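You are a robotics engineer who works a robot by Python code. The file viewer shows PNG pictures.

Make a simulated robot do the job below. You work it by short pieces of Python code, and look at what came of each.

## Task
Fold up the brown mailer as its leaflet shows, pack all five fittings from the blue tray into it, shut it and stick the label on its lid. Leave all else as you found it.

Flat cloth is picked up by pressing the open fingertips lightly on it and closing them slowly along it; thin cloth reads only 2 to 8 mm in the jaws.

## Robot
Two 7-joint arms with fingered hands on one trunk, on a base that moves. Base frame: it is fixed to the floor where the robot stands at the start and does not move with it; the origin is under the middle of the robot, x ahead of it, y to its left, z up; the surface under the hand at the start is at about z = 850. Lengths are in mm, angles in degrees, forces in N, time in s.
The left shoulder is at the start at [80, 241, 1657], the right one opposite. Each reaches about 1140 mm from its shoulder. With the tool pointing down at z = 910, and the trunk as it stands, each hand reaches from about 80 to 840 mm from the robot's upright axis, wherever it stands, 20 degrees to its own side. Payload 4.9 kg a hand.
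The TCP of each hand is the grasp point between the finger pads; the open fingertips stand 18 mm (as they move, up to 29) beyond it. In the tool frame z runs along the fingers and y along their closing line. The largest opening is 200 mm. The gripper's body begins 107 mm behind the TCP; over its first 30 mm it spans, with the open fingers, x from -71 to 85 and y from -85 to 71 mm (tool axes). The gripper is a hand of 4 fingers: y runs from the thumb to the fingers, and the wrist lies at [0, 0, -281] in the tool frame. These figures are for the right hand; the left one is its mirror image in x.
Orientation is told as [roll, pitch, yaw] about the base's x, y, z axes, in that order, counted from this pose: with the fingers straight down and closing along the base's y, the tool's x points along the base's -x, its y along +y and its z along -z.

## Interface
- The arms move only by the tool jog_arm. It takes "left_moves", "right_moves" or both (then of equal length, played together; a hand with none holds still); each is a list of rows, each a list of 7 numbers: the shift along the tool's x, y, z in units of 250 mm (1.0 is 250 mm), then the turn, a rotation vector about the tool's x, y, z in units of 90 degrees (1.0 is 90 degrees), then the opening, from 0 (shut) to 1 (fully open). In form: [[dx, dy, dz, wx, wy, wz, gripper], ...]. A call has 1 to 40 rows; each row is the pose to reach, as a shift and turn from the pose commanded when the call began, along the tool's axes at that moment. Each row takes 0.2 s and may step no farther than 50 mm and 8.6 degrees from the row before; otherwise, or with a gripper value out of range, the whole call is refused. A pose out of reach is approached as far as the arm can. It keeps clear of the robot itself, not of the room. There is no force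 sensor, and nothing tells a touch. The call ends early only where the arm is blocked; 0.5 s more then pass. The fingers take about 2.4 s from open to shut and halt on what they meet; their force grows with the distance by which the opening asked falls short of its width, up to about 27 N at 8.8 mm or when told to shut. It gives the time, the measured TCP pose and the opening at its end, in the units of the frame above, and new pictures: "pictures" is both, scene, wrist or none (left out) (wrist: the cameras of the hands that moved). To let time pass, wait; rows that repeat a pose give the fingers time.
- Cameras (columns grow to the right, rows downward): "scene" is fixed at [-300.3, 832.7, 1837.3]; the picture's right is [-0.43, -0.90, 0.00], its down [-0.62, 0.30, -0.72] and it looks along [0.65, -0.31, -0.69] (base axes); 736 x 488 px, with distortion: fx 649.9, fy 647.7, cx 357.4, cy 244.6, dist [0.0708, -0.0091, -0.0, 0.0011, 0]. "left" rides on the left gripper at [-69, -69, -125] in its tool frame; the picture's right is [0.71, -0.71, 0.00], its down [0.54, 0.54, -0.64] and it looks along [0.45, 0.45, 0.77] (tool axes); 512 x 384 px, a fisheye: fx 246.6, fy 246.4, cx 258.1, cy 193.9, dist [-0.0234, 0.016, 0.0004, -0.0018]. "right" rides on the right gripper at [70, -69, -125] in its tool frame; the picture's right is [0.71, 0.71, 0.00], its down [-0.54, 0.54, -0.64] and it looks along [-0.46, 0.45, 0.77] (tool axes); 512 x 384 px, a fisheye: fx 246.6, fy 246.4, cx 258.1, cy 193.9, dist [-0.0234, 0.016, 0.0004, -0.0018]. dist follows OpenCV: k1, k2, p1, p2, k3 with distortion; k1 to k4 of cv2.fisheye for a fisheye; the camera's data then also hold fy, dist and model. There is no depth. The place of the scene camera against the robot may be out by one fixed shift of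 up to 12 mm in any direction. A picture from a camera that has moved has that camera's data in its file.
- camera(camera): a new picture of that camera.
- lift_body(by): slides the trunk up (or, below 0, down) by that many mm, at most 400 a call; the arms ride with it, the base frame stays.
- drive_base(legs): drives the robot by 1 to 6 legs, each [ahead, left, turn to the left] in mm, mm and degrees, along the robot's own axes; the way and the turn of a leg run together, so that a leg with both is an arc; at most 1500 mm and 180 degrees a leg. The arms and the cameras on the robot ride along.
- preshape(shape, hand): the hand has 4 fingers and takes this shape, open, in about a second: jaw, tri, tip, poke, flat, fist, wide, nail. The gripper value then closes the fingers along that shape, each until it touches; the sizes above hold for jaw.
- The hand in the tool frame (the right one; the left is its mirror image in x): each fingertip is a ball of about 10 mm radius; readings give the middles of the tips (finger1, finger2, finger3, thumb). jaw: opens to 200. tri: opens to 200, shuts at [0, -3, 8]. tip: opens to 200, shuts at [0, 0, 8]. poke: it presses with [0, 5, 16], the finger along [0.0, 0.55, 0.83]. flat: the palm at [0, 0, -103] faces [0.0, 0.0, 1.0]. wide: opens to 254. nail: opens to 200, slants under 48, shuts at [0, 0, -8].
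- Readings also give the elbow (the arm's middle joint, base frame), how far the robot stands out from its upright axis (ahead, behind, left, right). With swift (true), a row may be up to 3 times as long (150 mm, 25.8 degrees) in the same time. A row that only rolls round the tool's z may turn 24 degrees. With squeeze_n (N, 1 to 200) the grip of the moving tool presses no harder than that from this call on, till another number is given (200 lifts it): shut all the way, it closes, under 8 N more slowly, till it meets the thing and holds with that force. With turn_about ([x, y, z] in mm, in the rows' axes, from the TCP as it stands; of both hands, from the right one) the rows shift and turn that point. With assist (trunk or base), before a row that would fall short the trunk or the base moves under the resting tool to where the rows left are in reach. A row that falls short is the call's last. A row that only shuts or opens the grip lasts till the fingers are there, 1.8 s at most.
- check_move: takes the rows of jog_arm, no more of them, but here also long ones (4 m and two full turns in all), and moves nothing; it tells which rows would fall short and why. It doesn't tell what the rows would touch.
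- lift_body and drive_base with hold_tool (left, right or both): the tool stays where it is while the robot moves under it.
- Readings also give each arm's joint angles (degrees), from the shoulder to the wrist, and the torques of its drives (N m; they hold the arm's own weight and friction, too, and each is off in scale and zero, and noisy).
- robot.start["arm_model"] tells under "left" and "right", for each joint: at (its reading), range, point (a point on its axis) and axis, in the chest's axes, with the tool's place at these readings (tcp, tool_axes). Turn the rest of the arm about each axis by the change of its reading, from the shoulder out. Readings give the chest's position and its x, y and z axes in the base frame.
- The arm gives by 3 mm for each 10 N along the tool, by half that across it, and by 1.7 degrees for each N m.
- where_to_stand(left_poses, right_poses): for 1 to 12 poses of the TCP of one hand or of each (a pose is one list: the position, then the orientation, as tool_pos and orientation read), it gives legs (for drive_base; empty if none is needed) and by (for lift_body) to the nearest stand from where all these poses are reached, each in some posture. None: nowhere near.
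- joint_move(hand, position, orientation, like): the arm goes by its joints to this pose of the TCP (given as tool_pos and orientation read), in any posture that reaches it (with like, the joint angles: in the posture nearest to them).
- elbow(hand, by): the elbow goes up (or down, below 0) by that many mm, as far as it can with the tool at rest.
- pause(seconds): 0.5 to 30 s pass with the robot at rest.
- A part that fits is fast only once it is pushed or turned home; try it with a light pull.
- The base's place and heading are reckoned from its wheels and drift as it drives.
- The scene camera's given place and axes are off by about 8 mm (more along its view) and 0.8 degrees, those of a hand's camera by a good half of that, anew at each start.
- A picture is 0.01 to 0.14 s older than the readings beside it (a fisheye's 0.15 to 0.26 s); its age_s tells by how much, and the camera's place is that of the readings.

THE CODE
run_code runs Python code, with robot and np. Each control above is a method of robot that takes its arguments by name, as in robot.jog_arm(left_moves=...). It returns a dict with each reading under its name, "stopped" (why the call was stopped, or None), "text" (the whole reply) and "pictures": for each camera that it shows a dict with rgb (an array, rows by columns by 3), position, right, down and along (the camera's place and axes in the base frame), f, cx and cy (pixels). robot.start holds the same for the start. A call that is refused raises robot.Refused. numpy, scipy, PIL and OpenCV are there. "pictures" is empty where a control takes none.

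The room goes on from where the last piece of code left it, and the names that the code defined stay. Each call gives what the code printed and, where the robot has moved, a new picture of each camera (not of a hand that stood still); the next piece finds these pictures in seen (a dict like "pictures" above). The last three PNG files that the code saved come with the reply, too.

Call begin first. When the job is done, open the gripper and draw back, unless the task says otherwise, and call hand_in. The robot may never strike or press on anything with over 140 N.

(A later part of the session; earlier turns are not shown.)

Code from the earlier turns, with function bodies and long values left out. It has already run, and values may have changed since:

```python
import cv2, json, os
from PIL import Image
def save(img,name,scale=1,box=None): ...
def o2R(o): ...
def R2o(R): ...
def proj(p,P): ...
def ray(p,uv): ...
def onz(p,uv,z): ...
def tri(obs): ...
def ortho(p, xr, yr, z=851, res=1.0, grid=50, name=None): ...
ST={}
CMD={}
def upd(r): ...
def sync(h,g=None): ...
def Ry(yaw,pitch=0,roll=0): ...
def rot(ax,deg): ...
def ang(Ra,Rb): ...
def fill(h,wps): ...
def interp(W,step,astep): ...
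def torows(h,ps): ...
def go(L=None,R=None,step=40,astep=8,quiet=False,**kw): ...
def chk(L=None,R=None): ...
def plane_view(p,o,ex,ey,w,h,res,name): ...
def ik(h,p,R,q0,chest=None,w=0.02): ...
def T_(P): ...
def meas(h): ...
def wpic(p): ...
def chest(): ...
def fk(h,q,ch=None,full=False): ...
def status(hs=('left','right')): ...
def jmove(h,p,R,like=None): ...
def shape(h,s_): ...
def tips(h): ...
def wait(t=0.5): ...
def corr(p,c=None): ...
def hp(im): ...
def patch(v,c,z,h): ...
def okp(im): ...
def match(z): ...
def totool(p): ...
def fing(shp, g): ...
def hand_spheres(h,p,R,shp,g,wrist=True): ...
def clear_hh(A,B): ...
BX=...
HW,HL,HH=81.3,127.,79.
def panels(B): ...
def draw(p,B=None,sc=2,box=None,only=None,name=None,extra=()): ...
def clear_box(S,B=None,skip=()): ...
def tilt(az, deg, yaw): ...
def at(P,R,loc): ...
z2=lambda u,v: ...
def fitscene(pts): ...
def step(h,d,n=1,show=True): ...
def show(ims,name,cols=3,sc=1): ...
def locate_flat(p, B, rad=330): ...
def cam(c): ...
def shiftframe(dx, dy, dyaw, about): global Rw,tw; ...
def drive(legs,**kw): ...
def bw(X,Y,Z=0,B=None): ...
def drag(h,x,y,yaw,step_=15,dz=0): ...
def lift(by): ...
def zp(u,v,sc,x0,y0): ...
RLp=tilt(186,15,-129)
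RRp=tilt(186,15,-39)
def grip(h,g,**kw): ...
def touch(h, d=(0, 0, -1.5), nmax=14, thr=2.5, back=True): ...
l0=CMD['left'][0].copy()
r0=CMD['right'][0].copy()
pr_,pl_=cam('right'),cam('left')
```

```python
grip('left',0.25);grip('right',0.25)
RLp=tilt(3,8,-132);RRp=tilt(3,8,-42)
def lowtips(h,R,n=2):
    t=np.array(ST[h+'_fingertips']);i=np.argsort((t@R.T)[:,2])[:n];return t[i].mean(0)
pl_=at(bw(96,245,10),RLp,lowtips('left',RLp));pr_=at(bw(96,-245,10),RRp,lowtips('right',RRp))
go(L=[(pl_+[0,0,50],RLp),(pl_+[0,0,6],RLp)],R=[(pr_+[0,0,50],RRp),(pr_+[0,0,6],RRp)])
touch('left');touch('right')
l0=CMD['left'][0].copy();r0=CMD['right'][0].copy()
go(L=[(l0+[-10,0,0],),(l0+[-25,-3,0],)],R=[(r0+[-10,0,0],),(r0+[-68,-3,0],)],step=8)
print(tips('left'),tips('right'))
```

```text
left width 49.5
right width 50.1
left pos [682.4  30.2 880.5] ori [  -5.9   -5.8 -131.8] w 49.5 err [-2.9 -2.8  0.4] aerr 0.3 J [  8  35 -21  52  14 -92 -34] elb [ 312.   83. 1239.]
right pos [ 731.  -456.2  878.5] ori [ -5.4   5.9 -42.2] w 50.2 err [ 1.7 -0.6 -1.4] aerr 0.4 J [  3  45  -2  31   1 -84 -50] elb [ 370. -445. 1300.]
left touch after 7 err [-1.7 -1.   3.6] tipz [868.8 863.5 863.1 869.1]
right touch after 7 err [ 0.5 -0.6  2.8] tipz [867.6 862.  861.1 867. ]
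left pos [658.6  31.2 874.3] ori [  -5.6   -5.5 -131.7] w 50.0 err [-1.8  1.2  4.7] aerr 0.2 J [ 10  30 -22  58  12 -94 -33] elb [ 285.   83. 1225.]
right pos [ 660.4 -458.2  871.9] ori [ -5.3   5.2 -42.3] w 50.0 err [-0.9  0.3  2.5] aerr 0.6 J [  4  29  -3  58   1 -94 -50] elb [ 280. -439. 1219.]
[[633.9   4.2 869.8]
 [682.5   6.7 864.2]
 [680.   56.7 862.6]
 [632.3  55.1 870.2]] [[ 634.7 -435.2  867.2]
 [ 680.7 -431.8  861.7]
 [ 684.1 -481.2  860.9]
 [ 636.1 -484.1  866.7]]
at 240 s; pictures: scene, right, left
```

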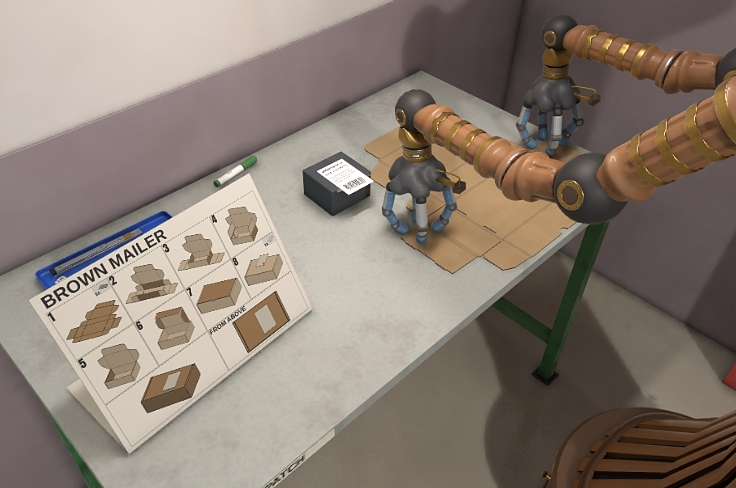

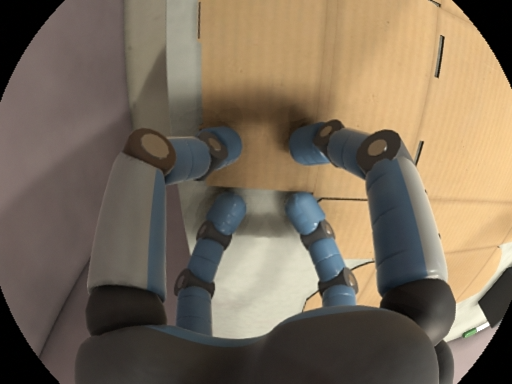

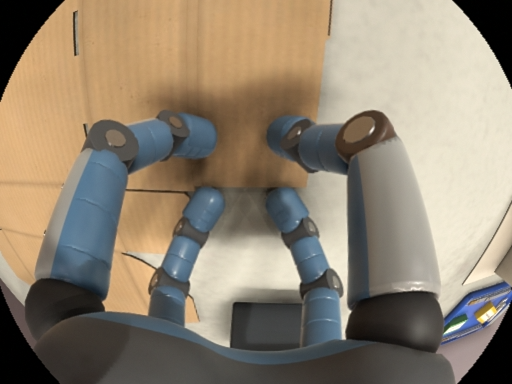

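```python
l0=CMD['left'][0].copy();r0=CMD['right'][0].copy()
go(L=[(l0+[-66,0,1],)],R=[(r0+[-66,0,0],)],step=8)
go(L=[(CMD['left'][0]+[5,0,5],),(CMD['left'][0]+[5,0,100],),([560,-120,1000],Ry(-135),1.0)],R=[(CMD['right'][0]+[5,0,5],),(CMD['right'][0]+[5,0,100],),([500,-500,1000],Ry(-45),0.5)])
grip('left',1.0);wait()
BX.update(x=530,y=-222,yaw=0);p=cam('left');locate_flat(p,BX);draw(p,name='a.png');
```

```text
left pos [592.1  30.9 871.7] ori [  -5.6   -5.6 -131.8] w 50.5 err [-2.2  0.9  1.1] aerr 0.1 J [  13   20  -22   73    9 -100  -34] elb [ 215.   84. 1180.]
right pos [ 596.  -457.2  872.9] ori [ -5.2   5.2 -42.2] w 50.6 err [0.6 1.4 3.5] aerr 0.7 J [  5  19  -3  73   0 -99 -50] elb [ 213. -438. 1178.]
left pos [ 559.6 -125.2 1001.3] ori [ 1.000e-01 -2.000e-01 -1.347e+02] w 181.2 err [-0.4 -5.2  1.3] aerr 0.4 J [   2   17  -26   96    8 -111  -19] elb [ 193.   46. 1172.]
right pos [ 501.  -500.3 1000.9] ori [  0.1   0.1 -44.6] w 99.0 err [ 1.  -0.3  0.9] aerr 0.4 J [   9    5    0  110    0 -115  -54] elb [ 109. -437. 1149.]
left width 199.9
9 med res 0.44 528.9 -213.8 -0.07
at 247 s; pictures: scene, right, left, a.png
```

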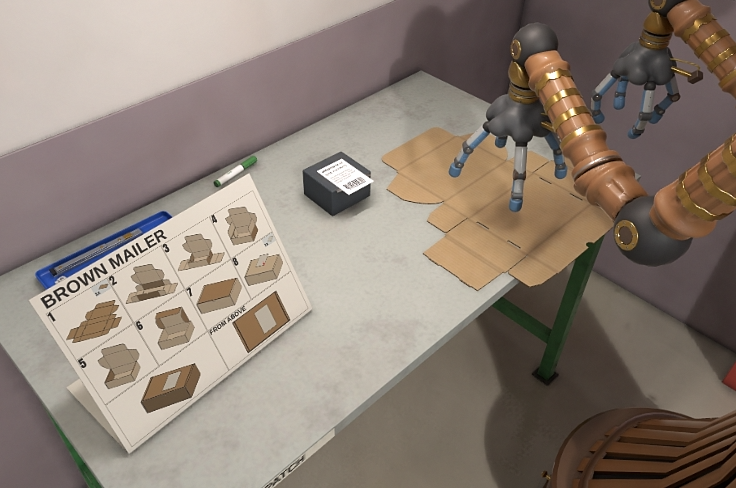

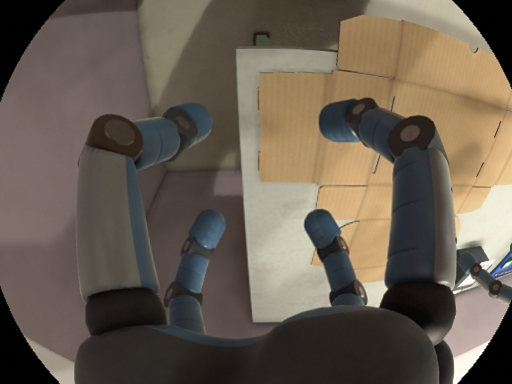

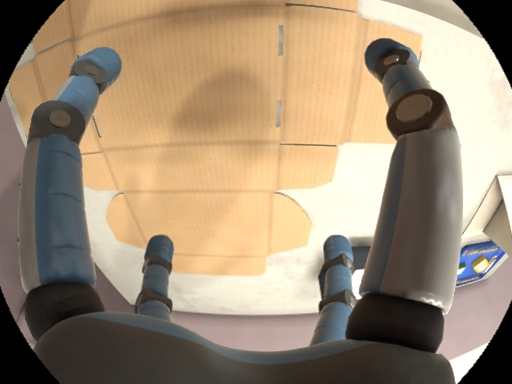

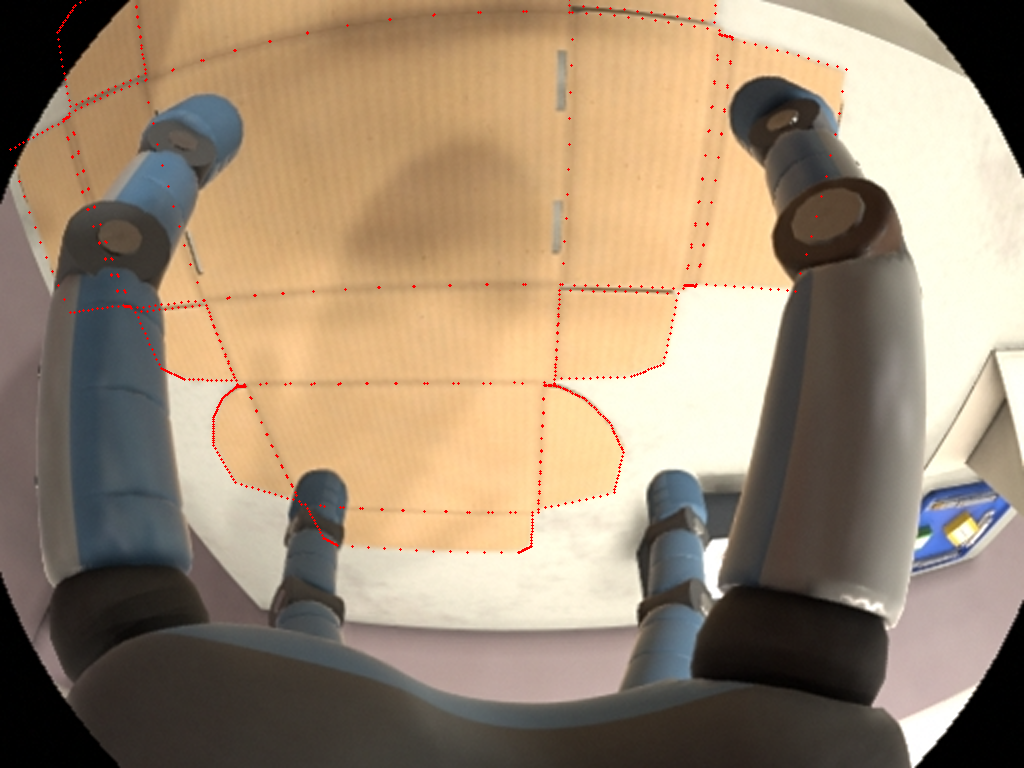

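```python
grip('left',0.0)
RL=tilt(80,28,-90);pL=at(bw(15,70,10),RL,lowtips('left',RL,1))
A=hand_spheres('left',pL,RL,'jaw',0)
RR=tilt(180,62,-90);TH=np.array([0,-60,8.])
def fpt(th,r,off,Y):  # point at radius r on the outside of the front wall
    a=np.radians(th);return bw(-HW-r*np.cos(a)-off*np.sin(a),Y,r*np.sin(a)-off*np.cos(a))
for th in(0,30,60,90,105):
    B=dict(BX,f=th);S=hand_spheres('right',at(fpt(th,55,13,-70),RR,TH),RR,'jaw',0.5)
    print(th,round(clear_hh(A,S)),clear_box(S,B),clear_box(A,B))
print(ik('right',at(fpt(0,55,25,-70)+[-50,0,0],RR,TH),RR,ST['right_joint angles']))
chk(L=[(pL,RL)]);chk(R=[([400,-350,1000],tilt(180,30,-90)),(at(fpt(0,55,25,-70)+[-50,0,0],RR,TH),RR),(at(fpt(0,55,25,-70),RR,TH),RR),(at(fpt(90,55,13,-70),RR,TH),RR)])
```

```text
left width 0.0
0 105 {'f': -0.7} {'base': 0.7, 'sl': 20.5}
30 102 {'f': 0.5} {'base': 0.7, 'sl': 20.5}
60 87 {'f': 0.5} {'base': 0.7, 'sl': 20.5}
90 64 {'f': 0.5} {'base': 0.7, 'sl': 20.5}
105 55 {'f': 0.5} {'base': 0.7, 'f': 18.3, 'sl': 20.5}
(array([ 24. , -44.9, -21.6, 103.9,  18.7,  -0.3, -35.9]), np.float64(0.0))
every row is in reach
left fingertips at the last pose, as now bent (base frame): [[565.0, 13.0, 872.0], [571.0, 23.0, 868.0], [560.0, 28.0, 864.0], [554.0, 19.0, 870.0]]
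every row is in reach
right fingertips at the last pose, as now bent (base frame): [[508.0, -73.0, 961.0], [553.0, -121.0, 1013.0], [545.0, -185.0, 961.0], [500.0, -138.0, 908.0]]
at 255 s; pictures: scene, left
```

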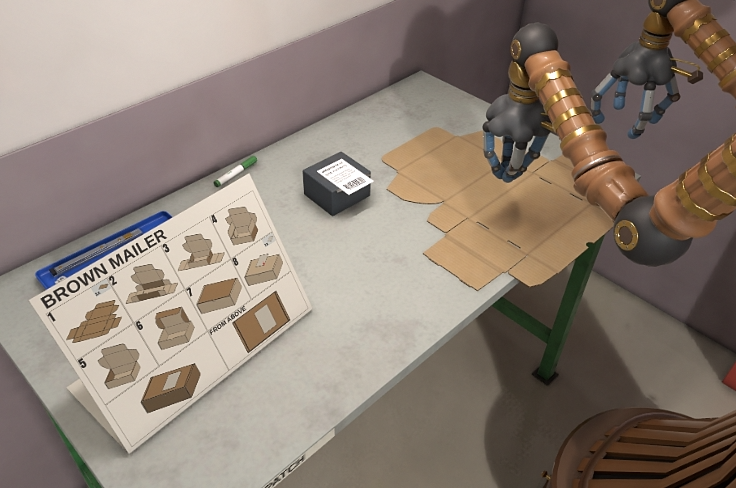

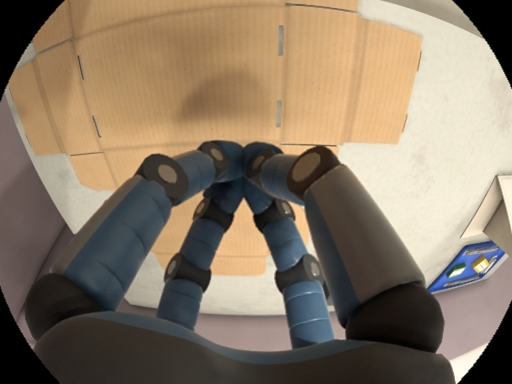

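```python
go(L=[(pL+[0,0,50],RL),(pL+[0,0,6],RL)]);touch('left');step('left',[0,0,-3])
grip('right',0.5)
go(R=[([400,-350,1000],tilt(180,30,-90)),(at(fpt(0,55,25,-70)+[-70,0,70],RR,TH),RR),(at(fpt(0,55,25,-70)+[-60,0,0],RR,TH),RR),(at(fpt(0,55,25,-70),RR,TH),RR)],step=30)
print(tips('right'))
```

```text
left pos [ 543.7 -148.   879.9] ori [ -5.4 -27.6 -88.7] w 0.0 err [-1.3 -0.8 -1. ] aerr 0.1 J [  1  11 -11  81  30 -92  11] elb [ 158.   51. 1155.]
left touch after 6 err [-2.2 -0.7  4.1] tipz [872.3 867.  863.6 869.7]
[ 545.  -147.2  868.9] err [-2.5 -0.5  5.9] a 0.3 tipz [871.1 866.5 863.5 868.1] tq [-0.6 14.1  2.2 12.4 -0.3  0.4  0.3]
right width 99.0
right pos [ 414.2 -284.2  881.8] ori [ 61.9   0.2 -90. ] w 99.2 err [ 0.6 -0.6 -2.4] aerr 0.2 J [ -5 -33 -16 102 -71 -22  71] elb [-181. -432. 1187.]
[[ 421.5 -225.5  878.5]
 [ 449.9 -284.4  931.4]
 [ 420.7 -343.5  878.2]
 [ 393.4 -283.8  825. ]]
at 267 s; pictures: scene, right, left
```

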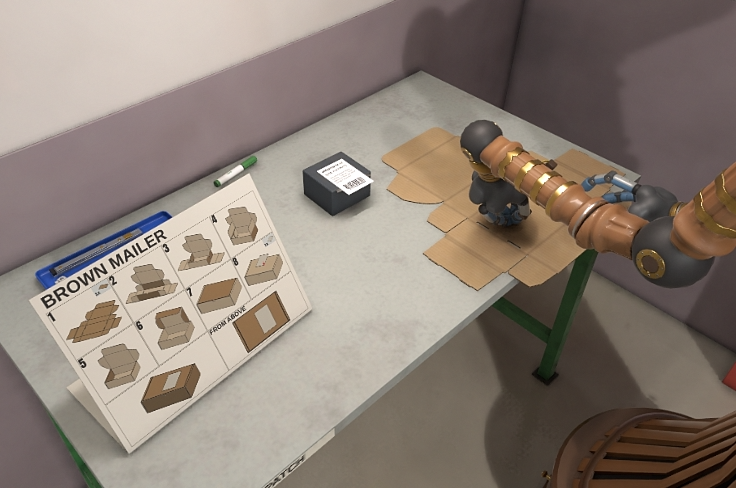

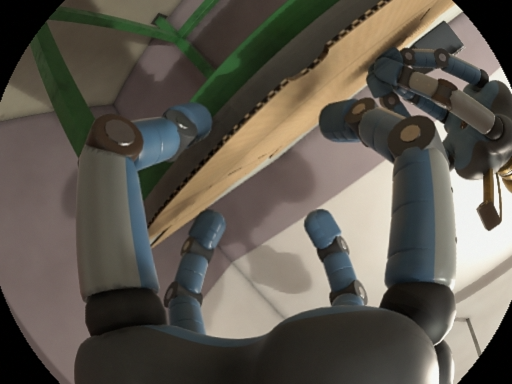

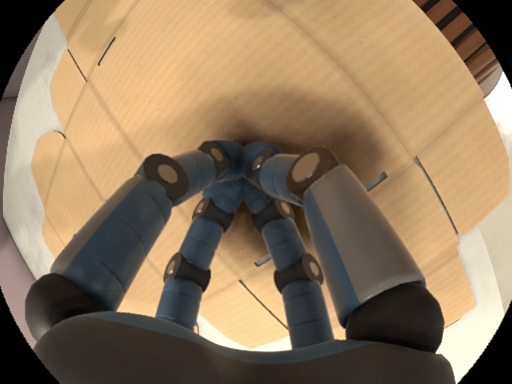

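```python
ims=[]
for seq in [(0,10,20),(30,40,50),(60,70),(80,90)]:
    go(R=[(at(fpt(t,55,13,-70),RR,TH),RR) for t in seq],step=10);wait()
    print('  ',ST['right_fingertips'][3],ST['right_joint torques'])
    ims.append(draw(cam('scene'),dict(BX,f=seq[-1]),3,(380,120,640,320),only=['base','f','efl','efr','sl']))
show(ims,'a.png',2)
draw(cam('left'),dict(BX,f=90),name='b.png');
```

```text
right pos [ 411.7 -284.3  915.1] ori [ 62.1   0.2 -89.9] w 102.0 err [-0.8 -0.6 -0.7] aerr 0.2 J [ -8 -34 -16 108 -64 -25  64] elb [-193. -443. 1193.]
   [0.8, -61.2, 8.1] [-1.22, -1.1, -5.65, 11.15, -1.4, 1.18, 0.17]
right pos [ 421.4 -286.4  940.3] ori [ 61.8   0.  -90.1] w 100.5 err [-1.9 -2.8 -2.7] aerr 0.2 J [-11 -34 -14 112 -57 -28  58] elb [-187. -453. 1192.]
   [0.8, -61.2, 8.1] [-1.22, 2.43, -6.12, 14.33, -1.82, 2.64, 0.27]
right pos [ 435.2 -284.4  956.2] ori [ 61.7  -0.1 -89.9] w 98.4 err [-2.4 -0.7 -0.3] aerr 0.3 J [-12 -32 -14 113 -54 -31  54] elb [-171. -460. 1190.]
   [0.0, -59.1, 7.8] [-1.71, 3.55, -6.17, 14.24, -1.55, 2.62, 0.31]
right pos [ 454.4 -284.4  963.4] ori [ 61.6  -0.1 -90. ] w 99.8 err [-1.2 -0.7 -0.8] aerr 0.4 J [-13 -30 -13 114 -50 -33  51] elb [-161. -459. 1181.]
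   [0.7, -57.9, 7.6] [-1.48, 4.44, -4.94, 13.88, -1.4, 2.62, 0.21]
at 273 s; pictures: scene, right, a.png, b.png
```

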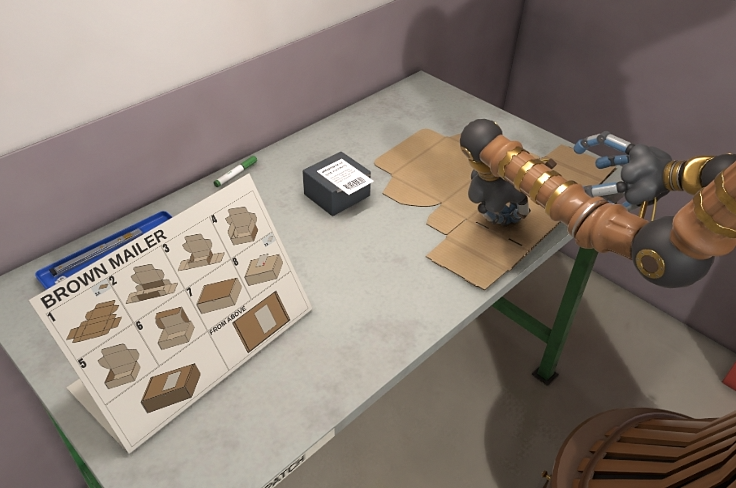

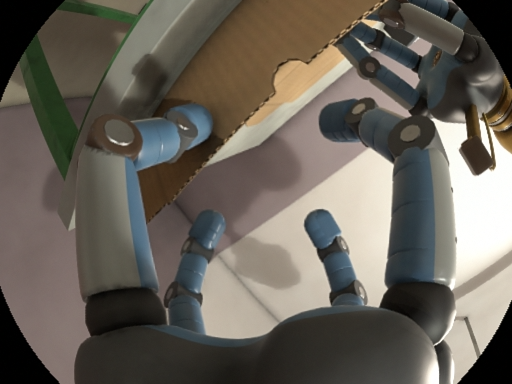

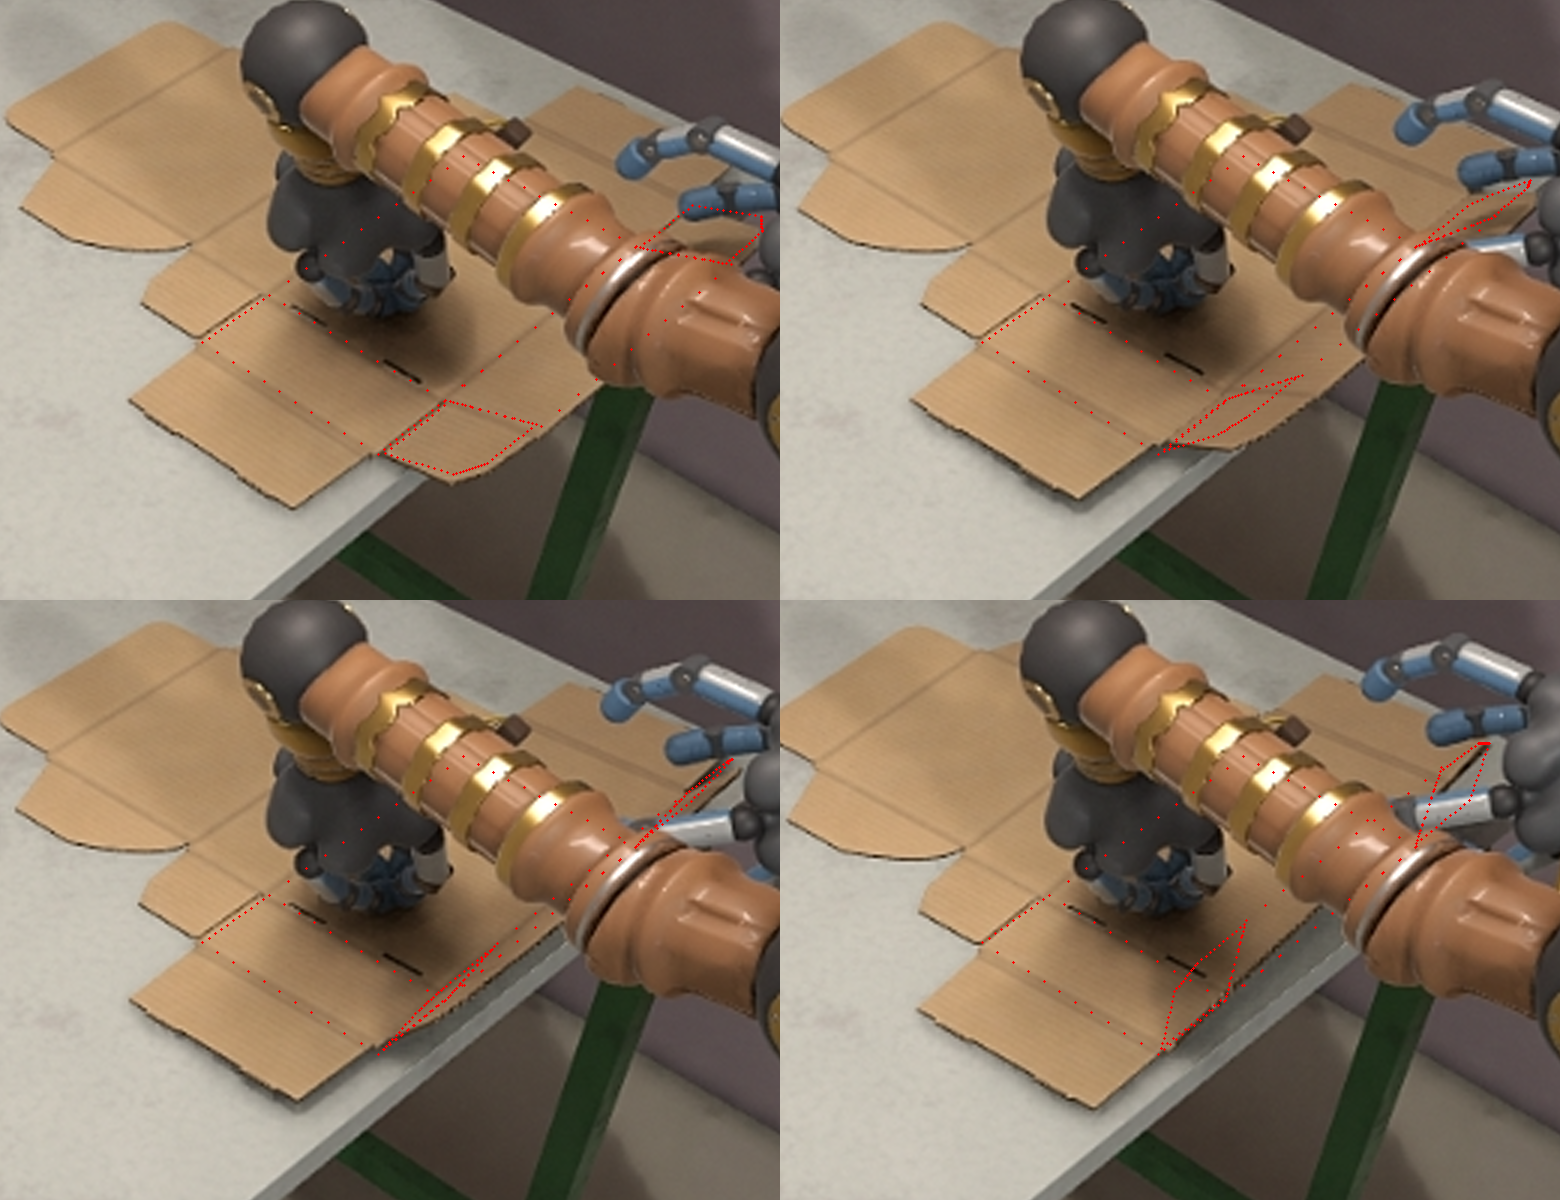

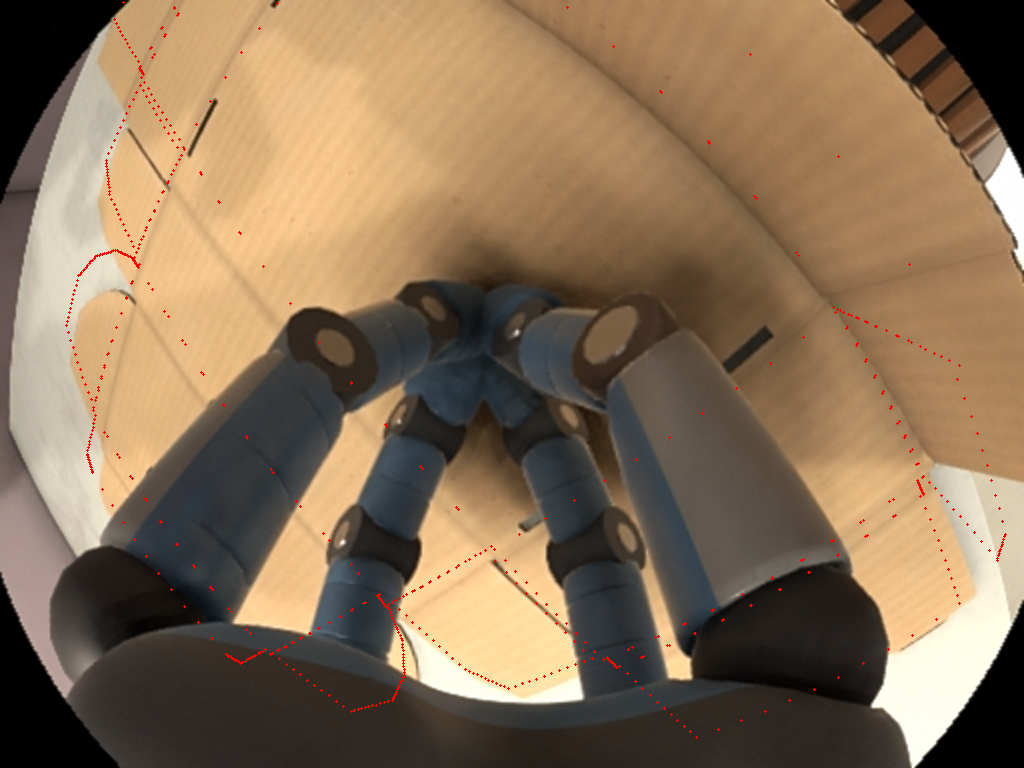

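```python
go(R=[(at(fpt(70,55,13,-70),RR,TH),RR),(at(fpt(45,58,16,-70),RR,TH),RR),(at(fpt(45,58,16,-70)+[-70,0,-5],RR,TH),RR)],step=12);wait(1)
go(L=[(CMD['left'][0]+[0,0,60],),([580,-150,1010],Ry(-135))]);grip('left',1.0);wait()
p=cam('left');BX.update(x=538,y=-212,yaw=5,f=40);locate_flat(p,BX)
show([draw(p,sc=1.5),draw(cam('right'),sc=1.5)],'a.png',2)
```

```text
right pos [ 345.2 -284.1  935.3] ori [ 61.9   0.2 -90. ] w 100.1 err [-1.1 -0.5  1.4] aerr 0.2 J [ -6 -43 -18 113 -73 -23  70] elb [-251. -440. 1235.]
left pos [ 576.6 -149.  1010.7] ori [ 0.000e+00 -1.000e-01 -1.351e+02] w 0.0 err [-3.4  1.   0.7] aerr 0.1 J [   1   21  -28   93   10 -111  -16] elb [ 221.   43. 1183.]
left width 199.4
8 med res 0.09 539.9 -214.9 3.88
at 281 s; pictures: scene, right, left, a.png
```

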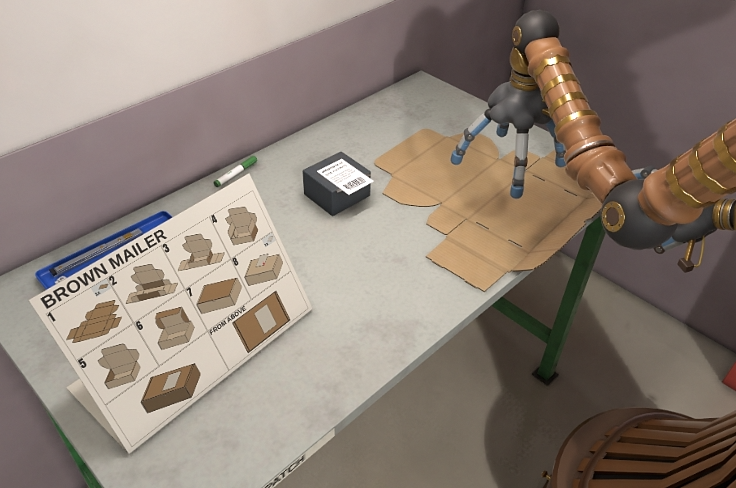

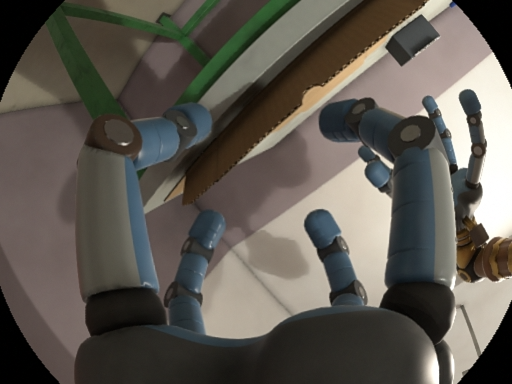

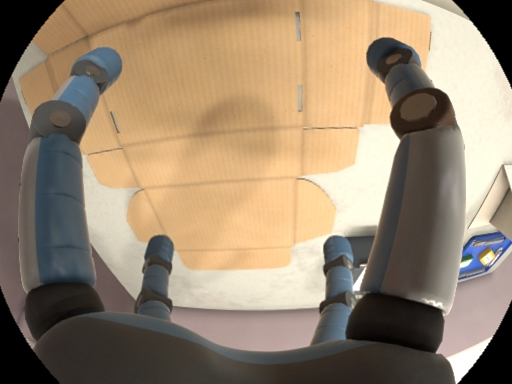

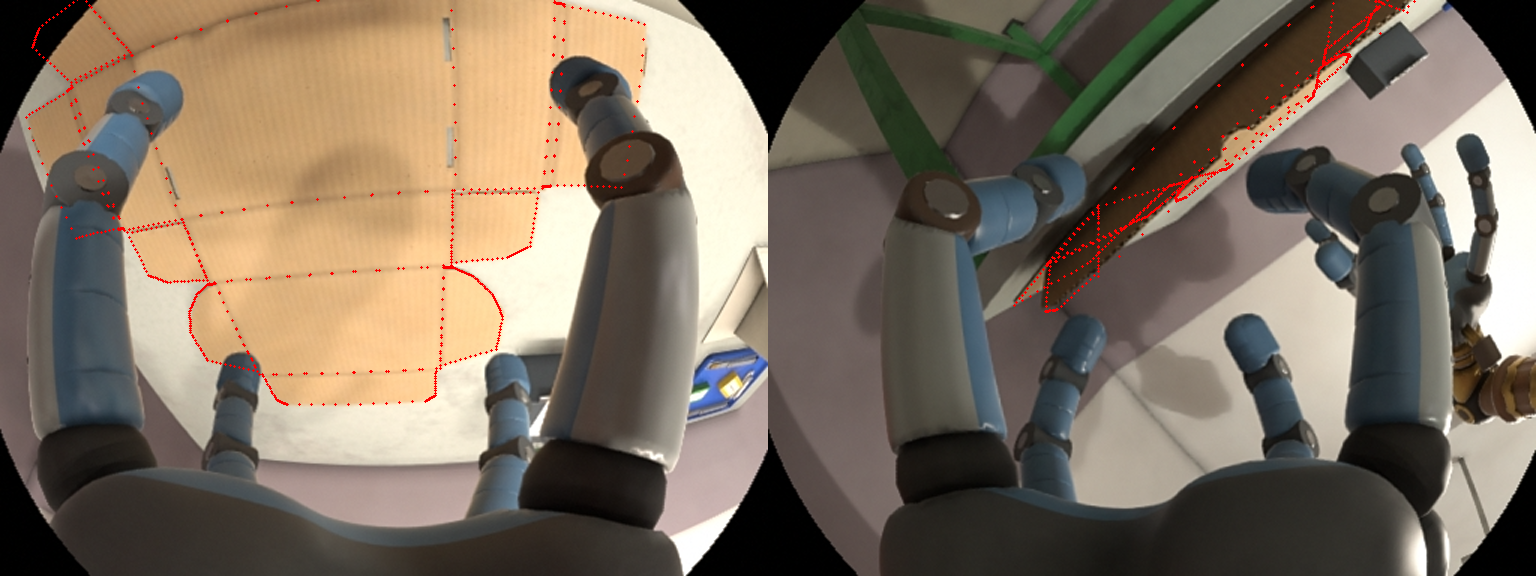

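```python
BX['f']=37
grip('left',0.0)
RL=tilt(20,25,-225+4);pL=at(bw(0,10,10),RL,lowtips('left',RL,2))
A=hand_spheres('left',pL,RL,'jaw',0)
RR=tilt(184,62,-86)
for th in(37,60,85):
    B=dict(BX,f=th);S=hand_spheres('right',at(fpt(th,60,13,-25),RR,TH),RR,'jaw',0.5)
    print(th,round(clear_hh(A,S)),clear_box(S,B),clear_box(A,B))
RC=tilt(184,60,-41)
for th in(60,90,110,120,130):
    B=dict(BX,f=th);S=hand_spheres('right',at(fpt(th,60,15,-25),RC,[0,0,9]),RC,'jaw',0.)
    print(th,round(clear_hh(A,S)),clear_box(S,B),clear_box(A,B))
chk(L=[(pL+[0,0,80],Ry(-180)),(pL,RL)])
```

```text
left width 0.2
37 57 {'f': 0.5} {'base': -0.2}
60 51 {'f': 0.5} {'base': -0.2}
85 29 {'f': 0.5} {'base': -0.2}
60 85 {'f': -4.0} {'base': -0.2}
90 55 {'f': -0.2} {'base': -0.2}
110 34 {'f': 2.2} {'base': -0.2, 'f': 23.6}
120 24 {'f': 3.5} {'base': -0.2, 'f': 10.9}
130 14 {'f': 2.2} {'base': -0.2, 'f': 0.8}
every row is in reach
left fingertips at the last pose, as now bent (base frame): [[559.0, -31.0, 868.0], [564.0, -43.0, 869.0], [575.0, -38.0, 865.0], [571.0, -25.0, 864.0]]
at 289 s; pictures: scene, left
```

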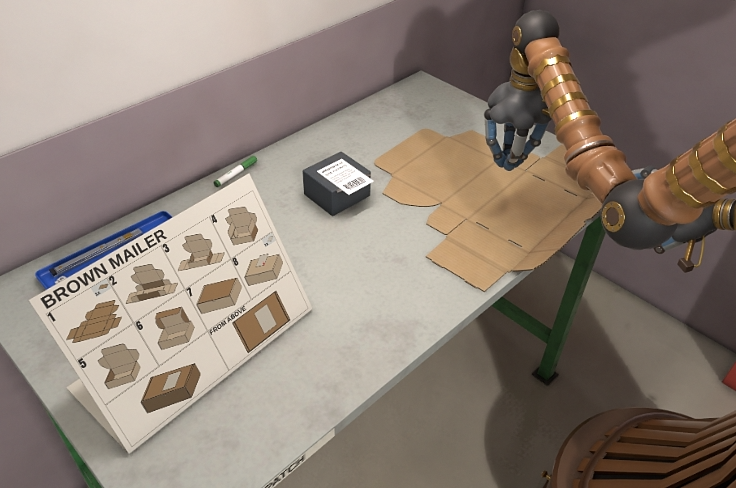

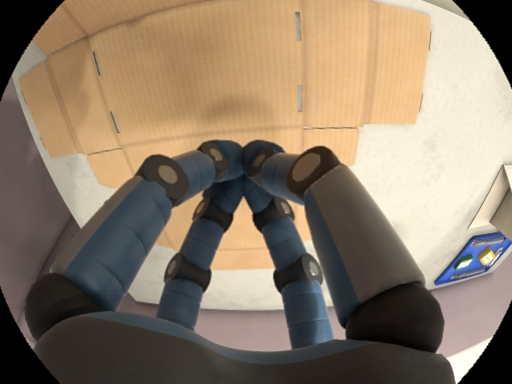

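```python
go(L=[(pL+[0,0,80],Ry(-180)),(pL+[0,0,40],RL),(pL+[0,0,6],RL)]);touch('left');step('left',[0,0,-4],2)
go(R=[(at(fpt(35,60,22,-25)+[-40,0,0],RR,TH),RR),(at(fpt(35,60,18,-25),RR,TH),RR)]+[(at(fpt(t,60,13,-25),RR,TH),RR) for t in (45,55,65,75,85)],step=12);wait()
print('  ',ST['right_fingertips'][3],ST['right_joint torques'])
show([draw(cam('left'),dict(BX,f=85),sc=1.5),draw(cam('right'),dict(BX,f=85),sc=1.5,only=['f','efl','efr'])],'a.png',2)
```

```text
left pos [ 532.1 -206.1  881.7] ori [ 22.6 -12.3 136.4] w 0.2 err [-4.  -1.9  2.5] aerr 0.7 J [   0   32  -37   57   38 -100 -100] elb [ 291.   32. 1226.]
left touch after 6 err [-1.9  0.3  5.3] tipz [868.4 870.6 865.9 864.8]
[ 536.  -204.2  866.2] err [-1.1 -0.2  7.7] a 0.3 tipz [866.8 869.  864.3 864.3] tq [-0.8 18.1  4.   9.9 -0.9  1.4  0.1]
[ 536.  -204.2  862.2] err [-1.1  1.2 11.6] a 0.4 tipz [866.7 869.3 864.5 864.6] tq [-0.7 14.5  2.7  6.3 -2.4  2.1  0.2]
right pos [ 461.5 -245.7  968.3] ori [ 61.8   0.1 -85.9] w 100.3 err [-1.9 -0.7  0.4] aerr 0.2 J [-15 -28 -14 113 -48 -33  48] elb [-141. -460. 1173.]
   [0.2, -59.7, 8.8] [-0.23, 6.37, -3.7, 13.03, -1.8, 2.3, 0.25]
at 300 s; pictures: scene, right, left, a.png
```

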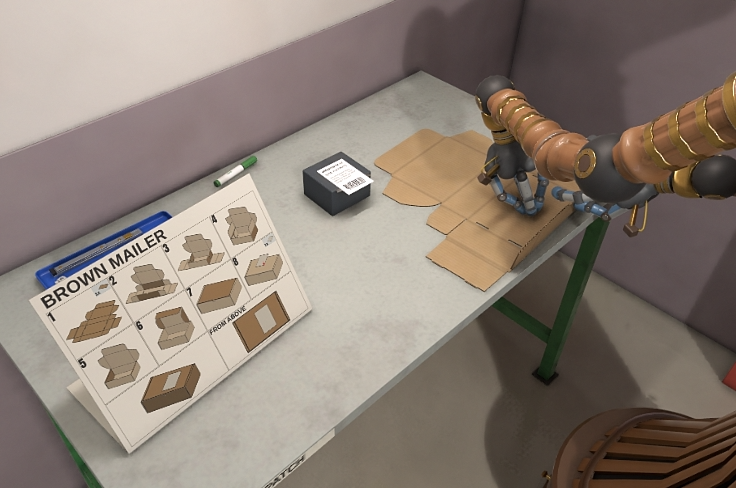

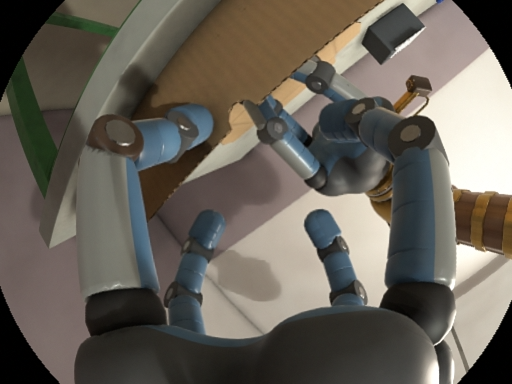

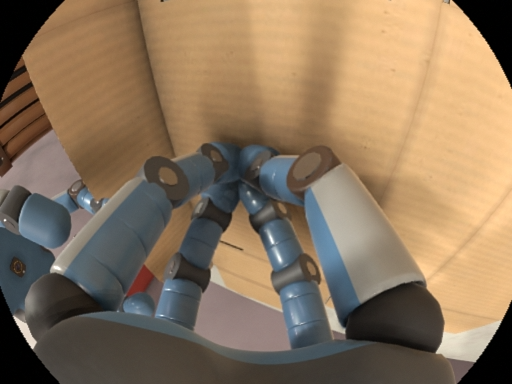

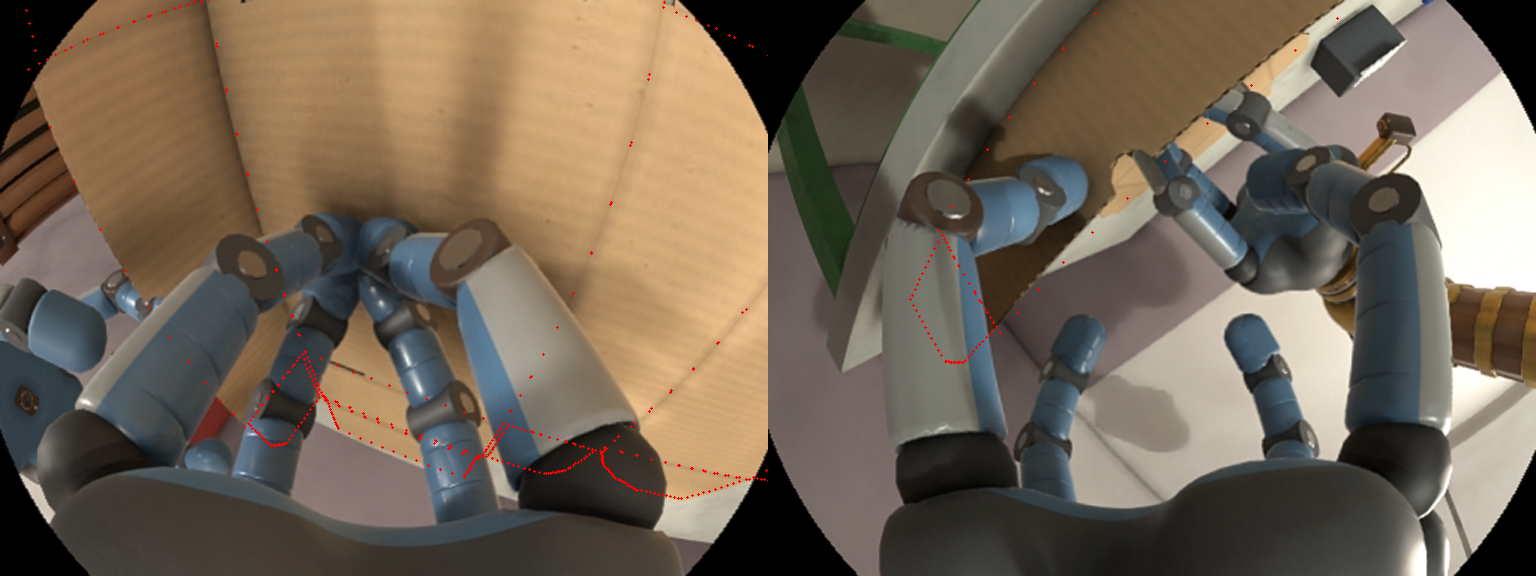

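```python
go(R=[(at(fpt(70,60,13,-25),RR,TH),RR),(at(fpt(55,60,15,-25),RR,TH),RR),(at(fpt(55,60,15,-25)+[-70,0,0],RR,TH),RR)],step=15);wait(1)
a=cam('left')
go(R=[(at(fpt(60,58,18,-25)+[-50,0,0],RC,[0,0,9]),RC)]);grip('right',0)
go(R=[(at(fpt(t,60,15,-25),RC,[0,0,9]),RC) for t in (60,70,80,90,100,108,115)],step=12);wait(1)
print(ST['right_joint torques'])
b=cam('left')
go(R=[(at(fpt(t,60,15,-25),RC,[0,0,9]),RC) for t in (100,85,75)]+[(at(fpt(75,60,15,-25)+[-50,0,10],RC,[0,0,9]),RC)],step=12);wait(1)
c=cam('left')
def anglemarks(p,key,angs,panel,edge,B=None,sc=2,box=None):
    im=cv2.resize(p['rgb'],None,fx=sc,fy=sc,interpolation=cv2.INTER_CUBIC)
    for k,a_ in enumerate(angs):
        poly=panels(dict(BX if B is None else B,**{key:a_}))[panel][0];pts=np.linspace(poly[edge[0]],poly[edge[1]],30);uv=(proj(p,pts)+.5)*sc-.5
        ok=uv[(uv[:,0]>0)&(uv[:,1]>0)&(uv[:,0]<im.shape[1])&(uv[:,1]<im.shape[0])]
        col=[(255,0,0),(0,160,0),(0,0,255)][k%3]
        for u in ok: cv2.circle(im,(int(round(u[0])),int(round(u[1]))),1,col,-1)
        if len(ok): u=ok[(k*3+len(ok)//2)%len(ok)];cv2.putText(im,str(a_),(int(u[0]),int(u[1])),0,0.45,col,1)
    if box: im=im[int(box[1]*sc):int(box[3]*sc),int(box[0]*sc):int(box[2]*sc)]
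    return im
show([anglemarks(p,'f',range(50,130,10),'f',(1,2),box=(0,0,260,330)) for p in(a,b,c)],'a.png',3)
```

```text
right pos [ 363.4 -246.7  952. ] ori [ 62.2   0.1 -85.9] w 99.6 err [-1.5  0.3  2.2] aerr 0.2 J [-10 -40 -19 114 -66 -26  62] elb [-226. -452. 1216.]
right pos [ 357.8 -248.9  899.1] ori [ 50.8 -37.7 -59.4] w 99.6 err [-0.3 -0.   0.9] aerr 0.1 J [-21 -36 -15 107 -70 -32  29] elb [-192. -494. 1202.]
right width 0.1
right pos [ 464.6 -245.1  918.1] ori [ 51.  -37.7 -59.6] w 0.1 err [ 0.2 -0.   0.4] aerr 0.2 J [-24 -25  -9 106 -52 -34  13] elb [-115. -480. 1167.]
[-0.66, 6.73, -4.0, 10.62, -1.65, 1.43, 0.21]
right pos [ 373.  -248.3  922.2] ori [ 50.9 -37.6 -59.7] w 0.1 err [ 0.2 -0.4  1.1] aerr 0.3 J [-22 -35 -14 111 -64 -34  23] elb [-185. -501. 1198.]
at 316 s; pictures: scene, right, a.png
```

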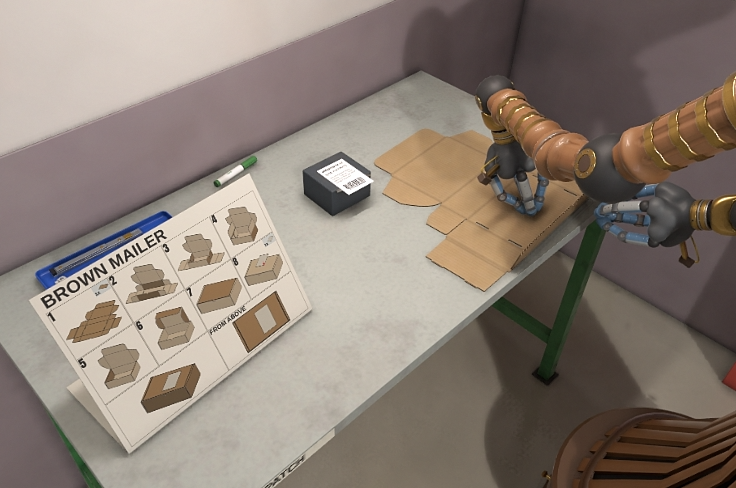

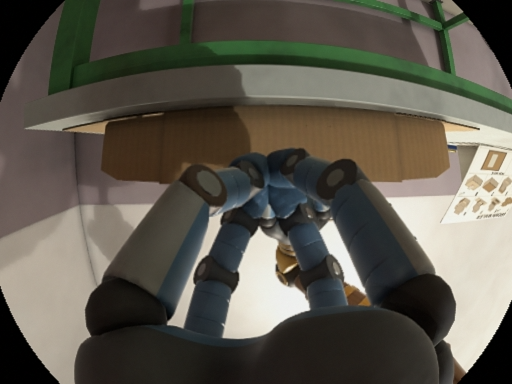

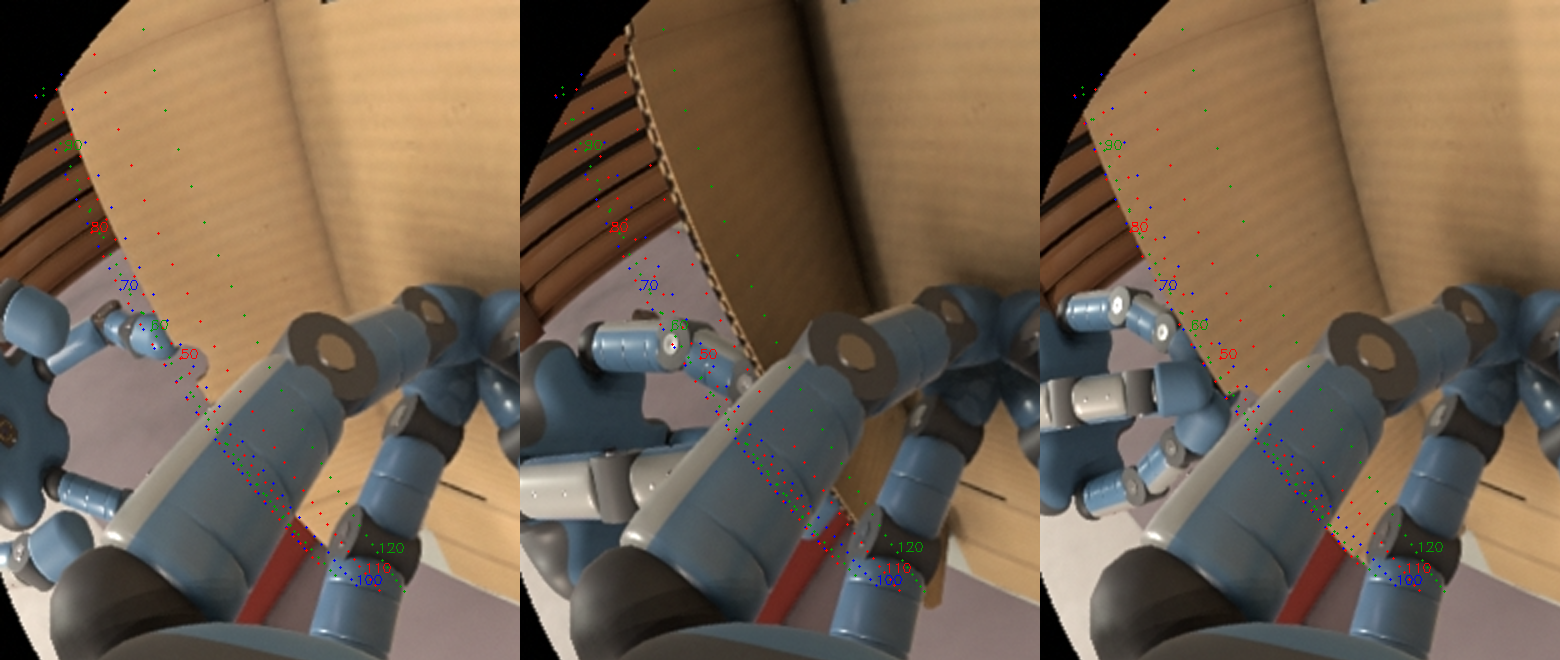

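```python
pr_=cam('right');sc=cam('scene')
Image.fromarray(anglemarks(sc,'f',range(60,110,10),'efl',(3,4),sc=6,box=(470,180,600,300))).save('a.png')
draw(pr_,dict(BX,f=80),sc=3,box=(60,70,480,220),only=['f','efl','efr'],name='b.png');
```

```text
at 316 s; pictures: a.png, b.png
```

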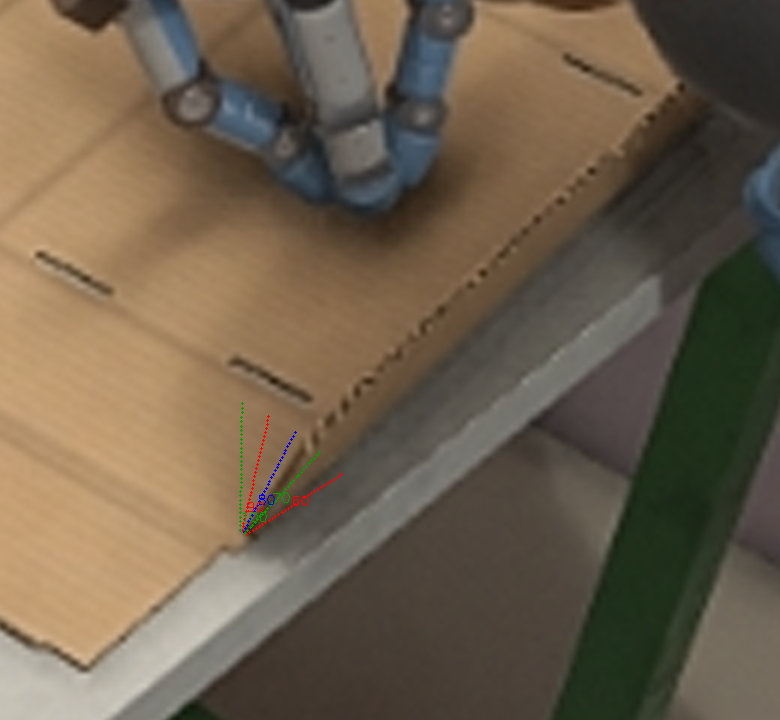

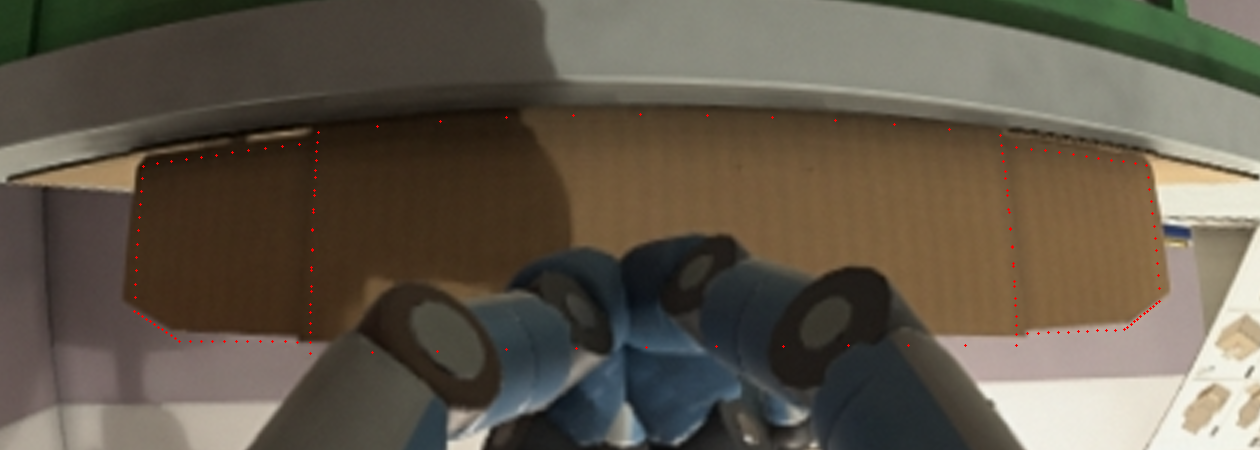

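```python
BX['f']=75
pL2=at(bw(28,10,10),RL,lowtips('left',RL,2))
go(L=[(CMD['left'][0]+[0,0,25],),(pL2+[0,0,10],),(pL2+[0,0,5],)],quiet=True);touch('left');step('left',[0,0,-6],1)
go(R=[(at(fpt(t,60,14,-25),RC,[0,0,9]),RC) for t in (70,80,90,100,110,120,126,130)],step=12);wait(1)
print(ST['right_joint torques'])
b=cam('scene')
go(R=[(at(fpt(t,60,15,-25),RC,[0,0,9]),RC) for t in (115,100,85,75)]+[(at(fpt(75,60,15,-25)+[-50,0,10],RC,[0,0,9]),RC)],step=12);wait(1)
c=cam('scene');wait(10);d=cam('scene')
show([anglemarks(p,'f',range(80,150,10),'efl',(3,4),sc=6,box=(480,200,570,290)) for p in(b,c,d)],'a.png',3)
```

```text
left touch after 4 err [-3.3 -0.6  4.5] tipz [868.1 869.7 865.3 864.5]
[ 565.5 -201.6  864.7] err [-2.8 -0.1  9.8] a 0.2 tipz [867.4 869.8 865.3 865.2] tq [-1.5 15.9  2.1  6.3 -1.4  1.3  0.2]
right pos [ 478.9 -243.9  912.7] ori [ 51.  -37.6 -59.6] w 0.1 err [-1.6  0.1  0.7] aerr 0.2 J [-24 -24  -8 104 -51 -33  13] elb [-105. -477. 1162.]
[-0.16, 8.25, -2.11, 10.29, -1.61, 1.4, 0.15]
right pos [ 371.5 -250.7  920.8] ori [ 50.9 -37.7 -59.6] w 0.1 err [-1.3 -2.8 -0.3] aerr 0.1 J [-22 -35 -14 111 -64 -33  23] elb [-186. -500. 1197.]
at 338 s; pictures: scene, left, a.png
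```

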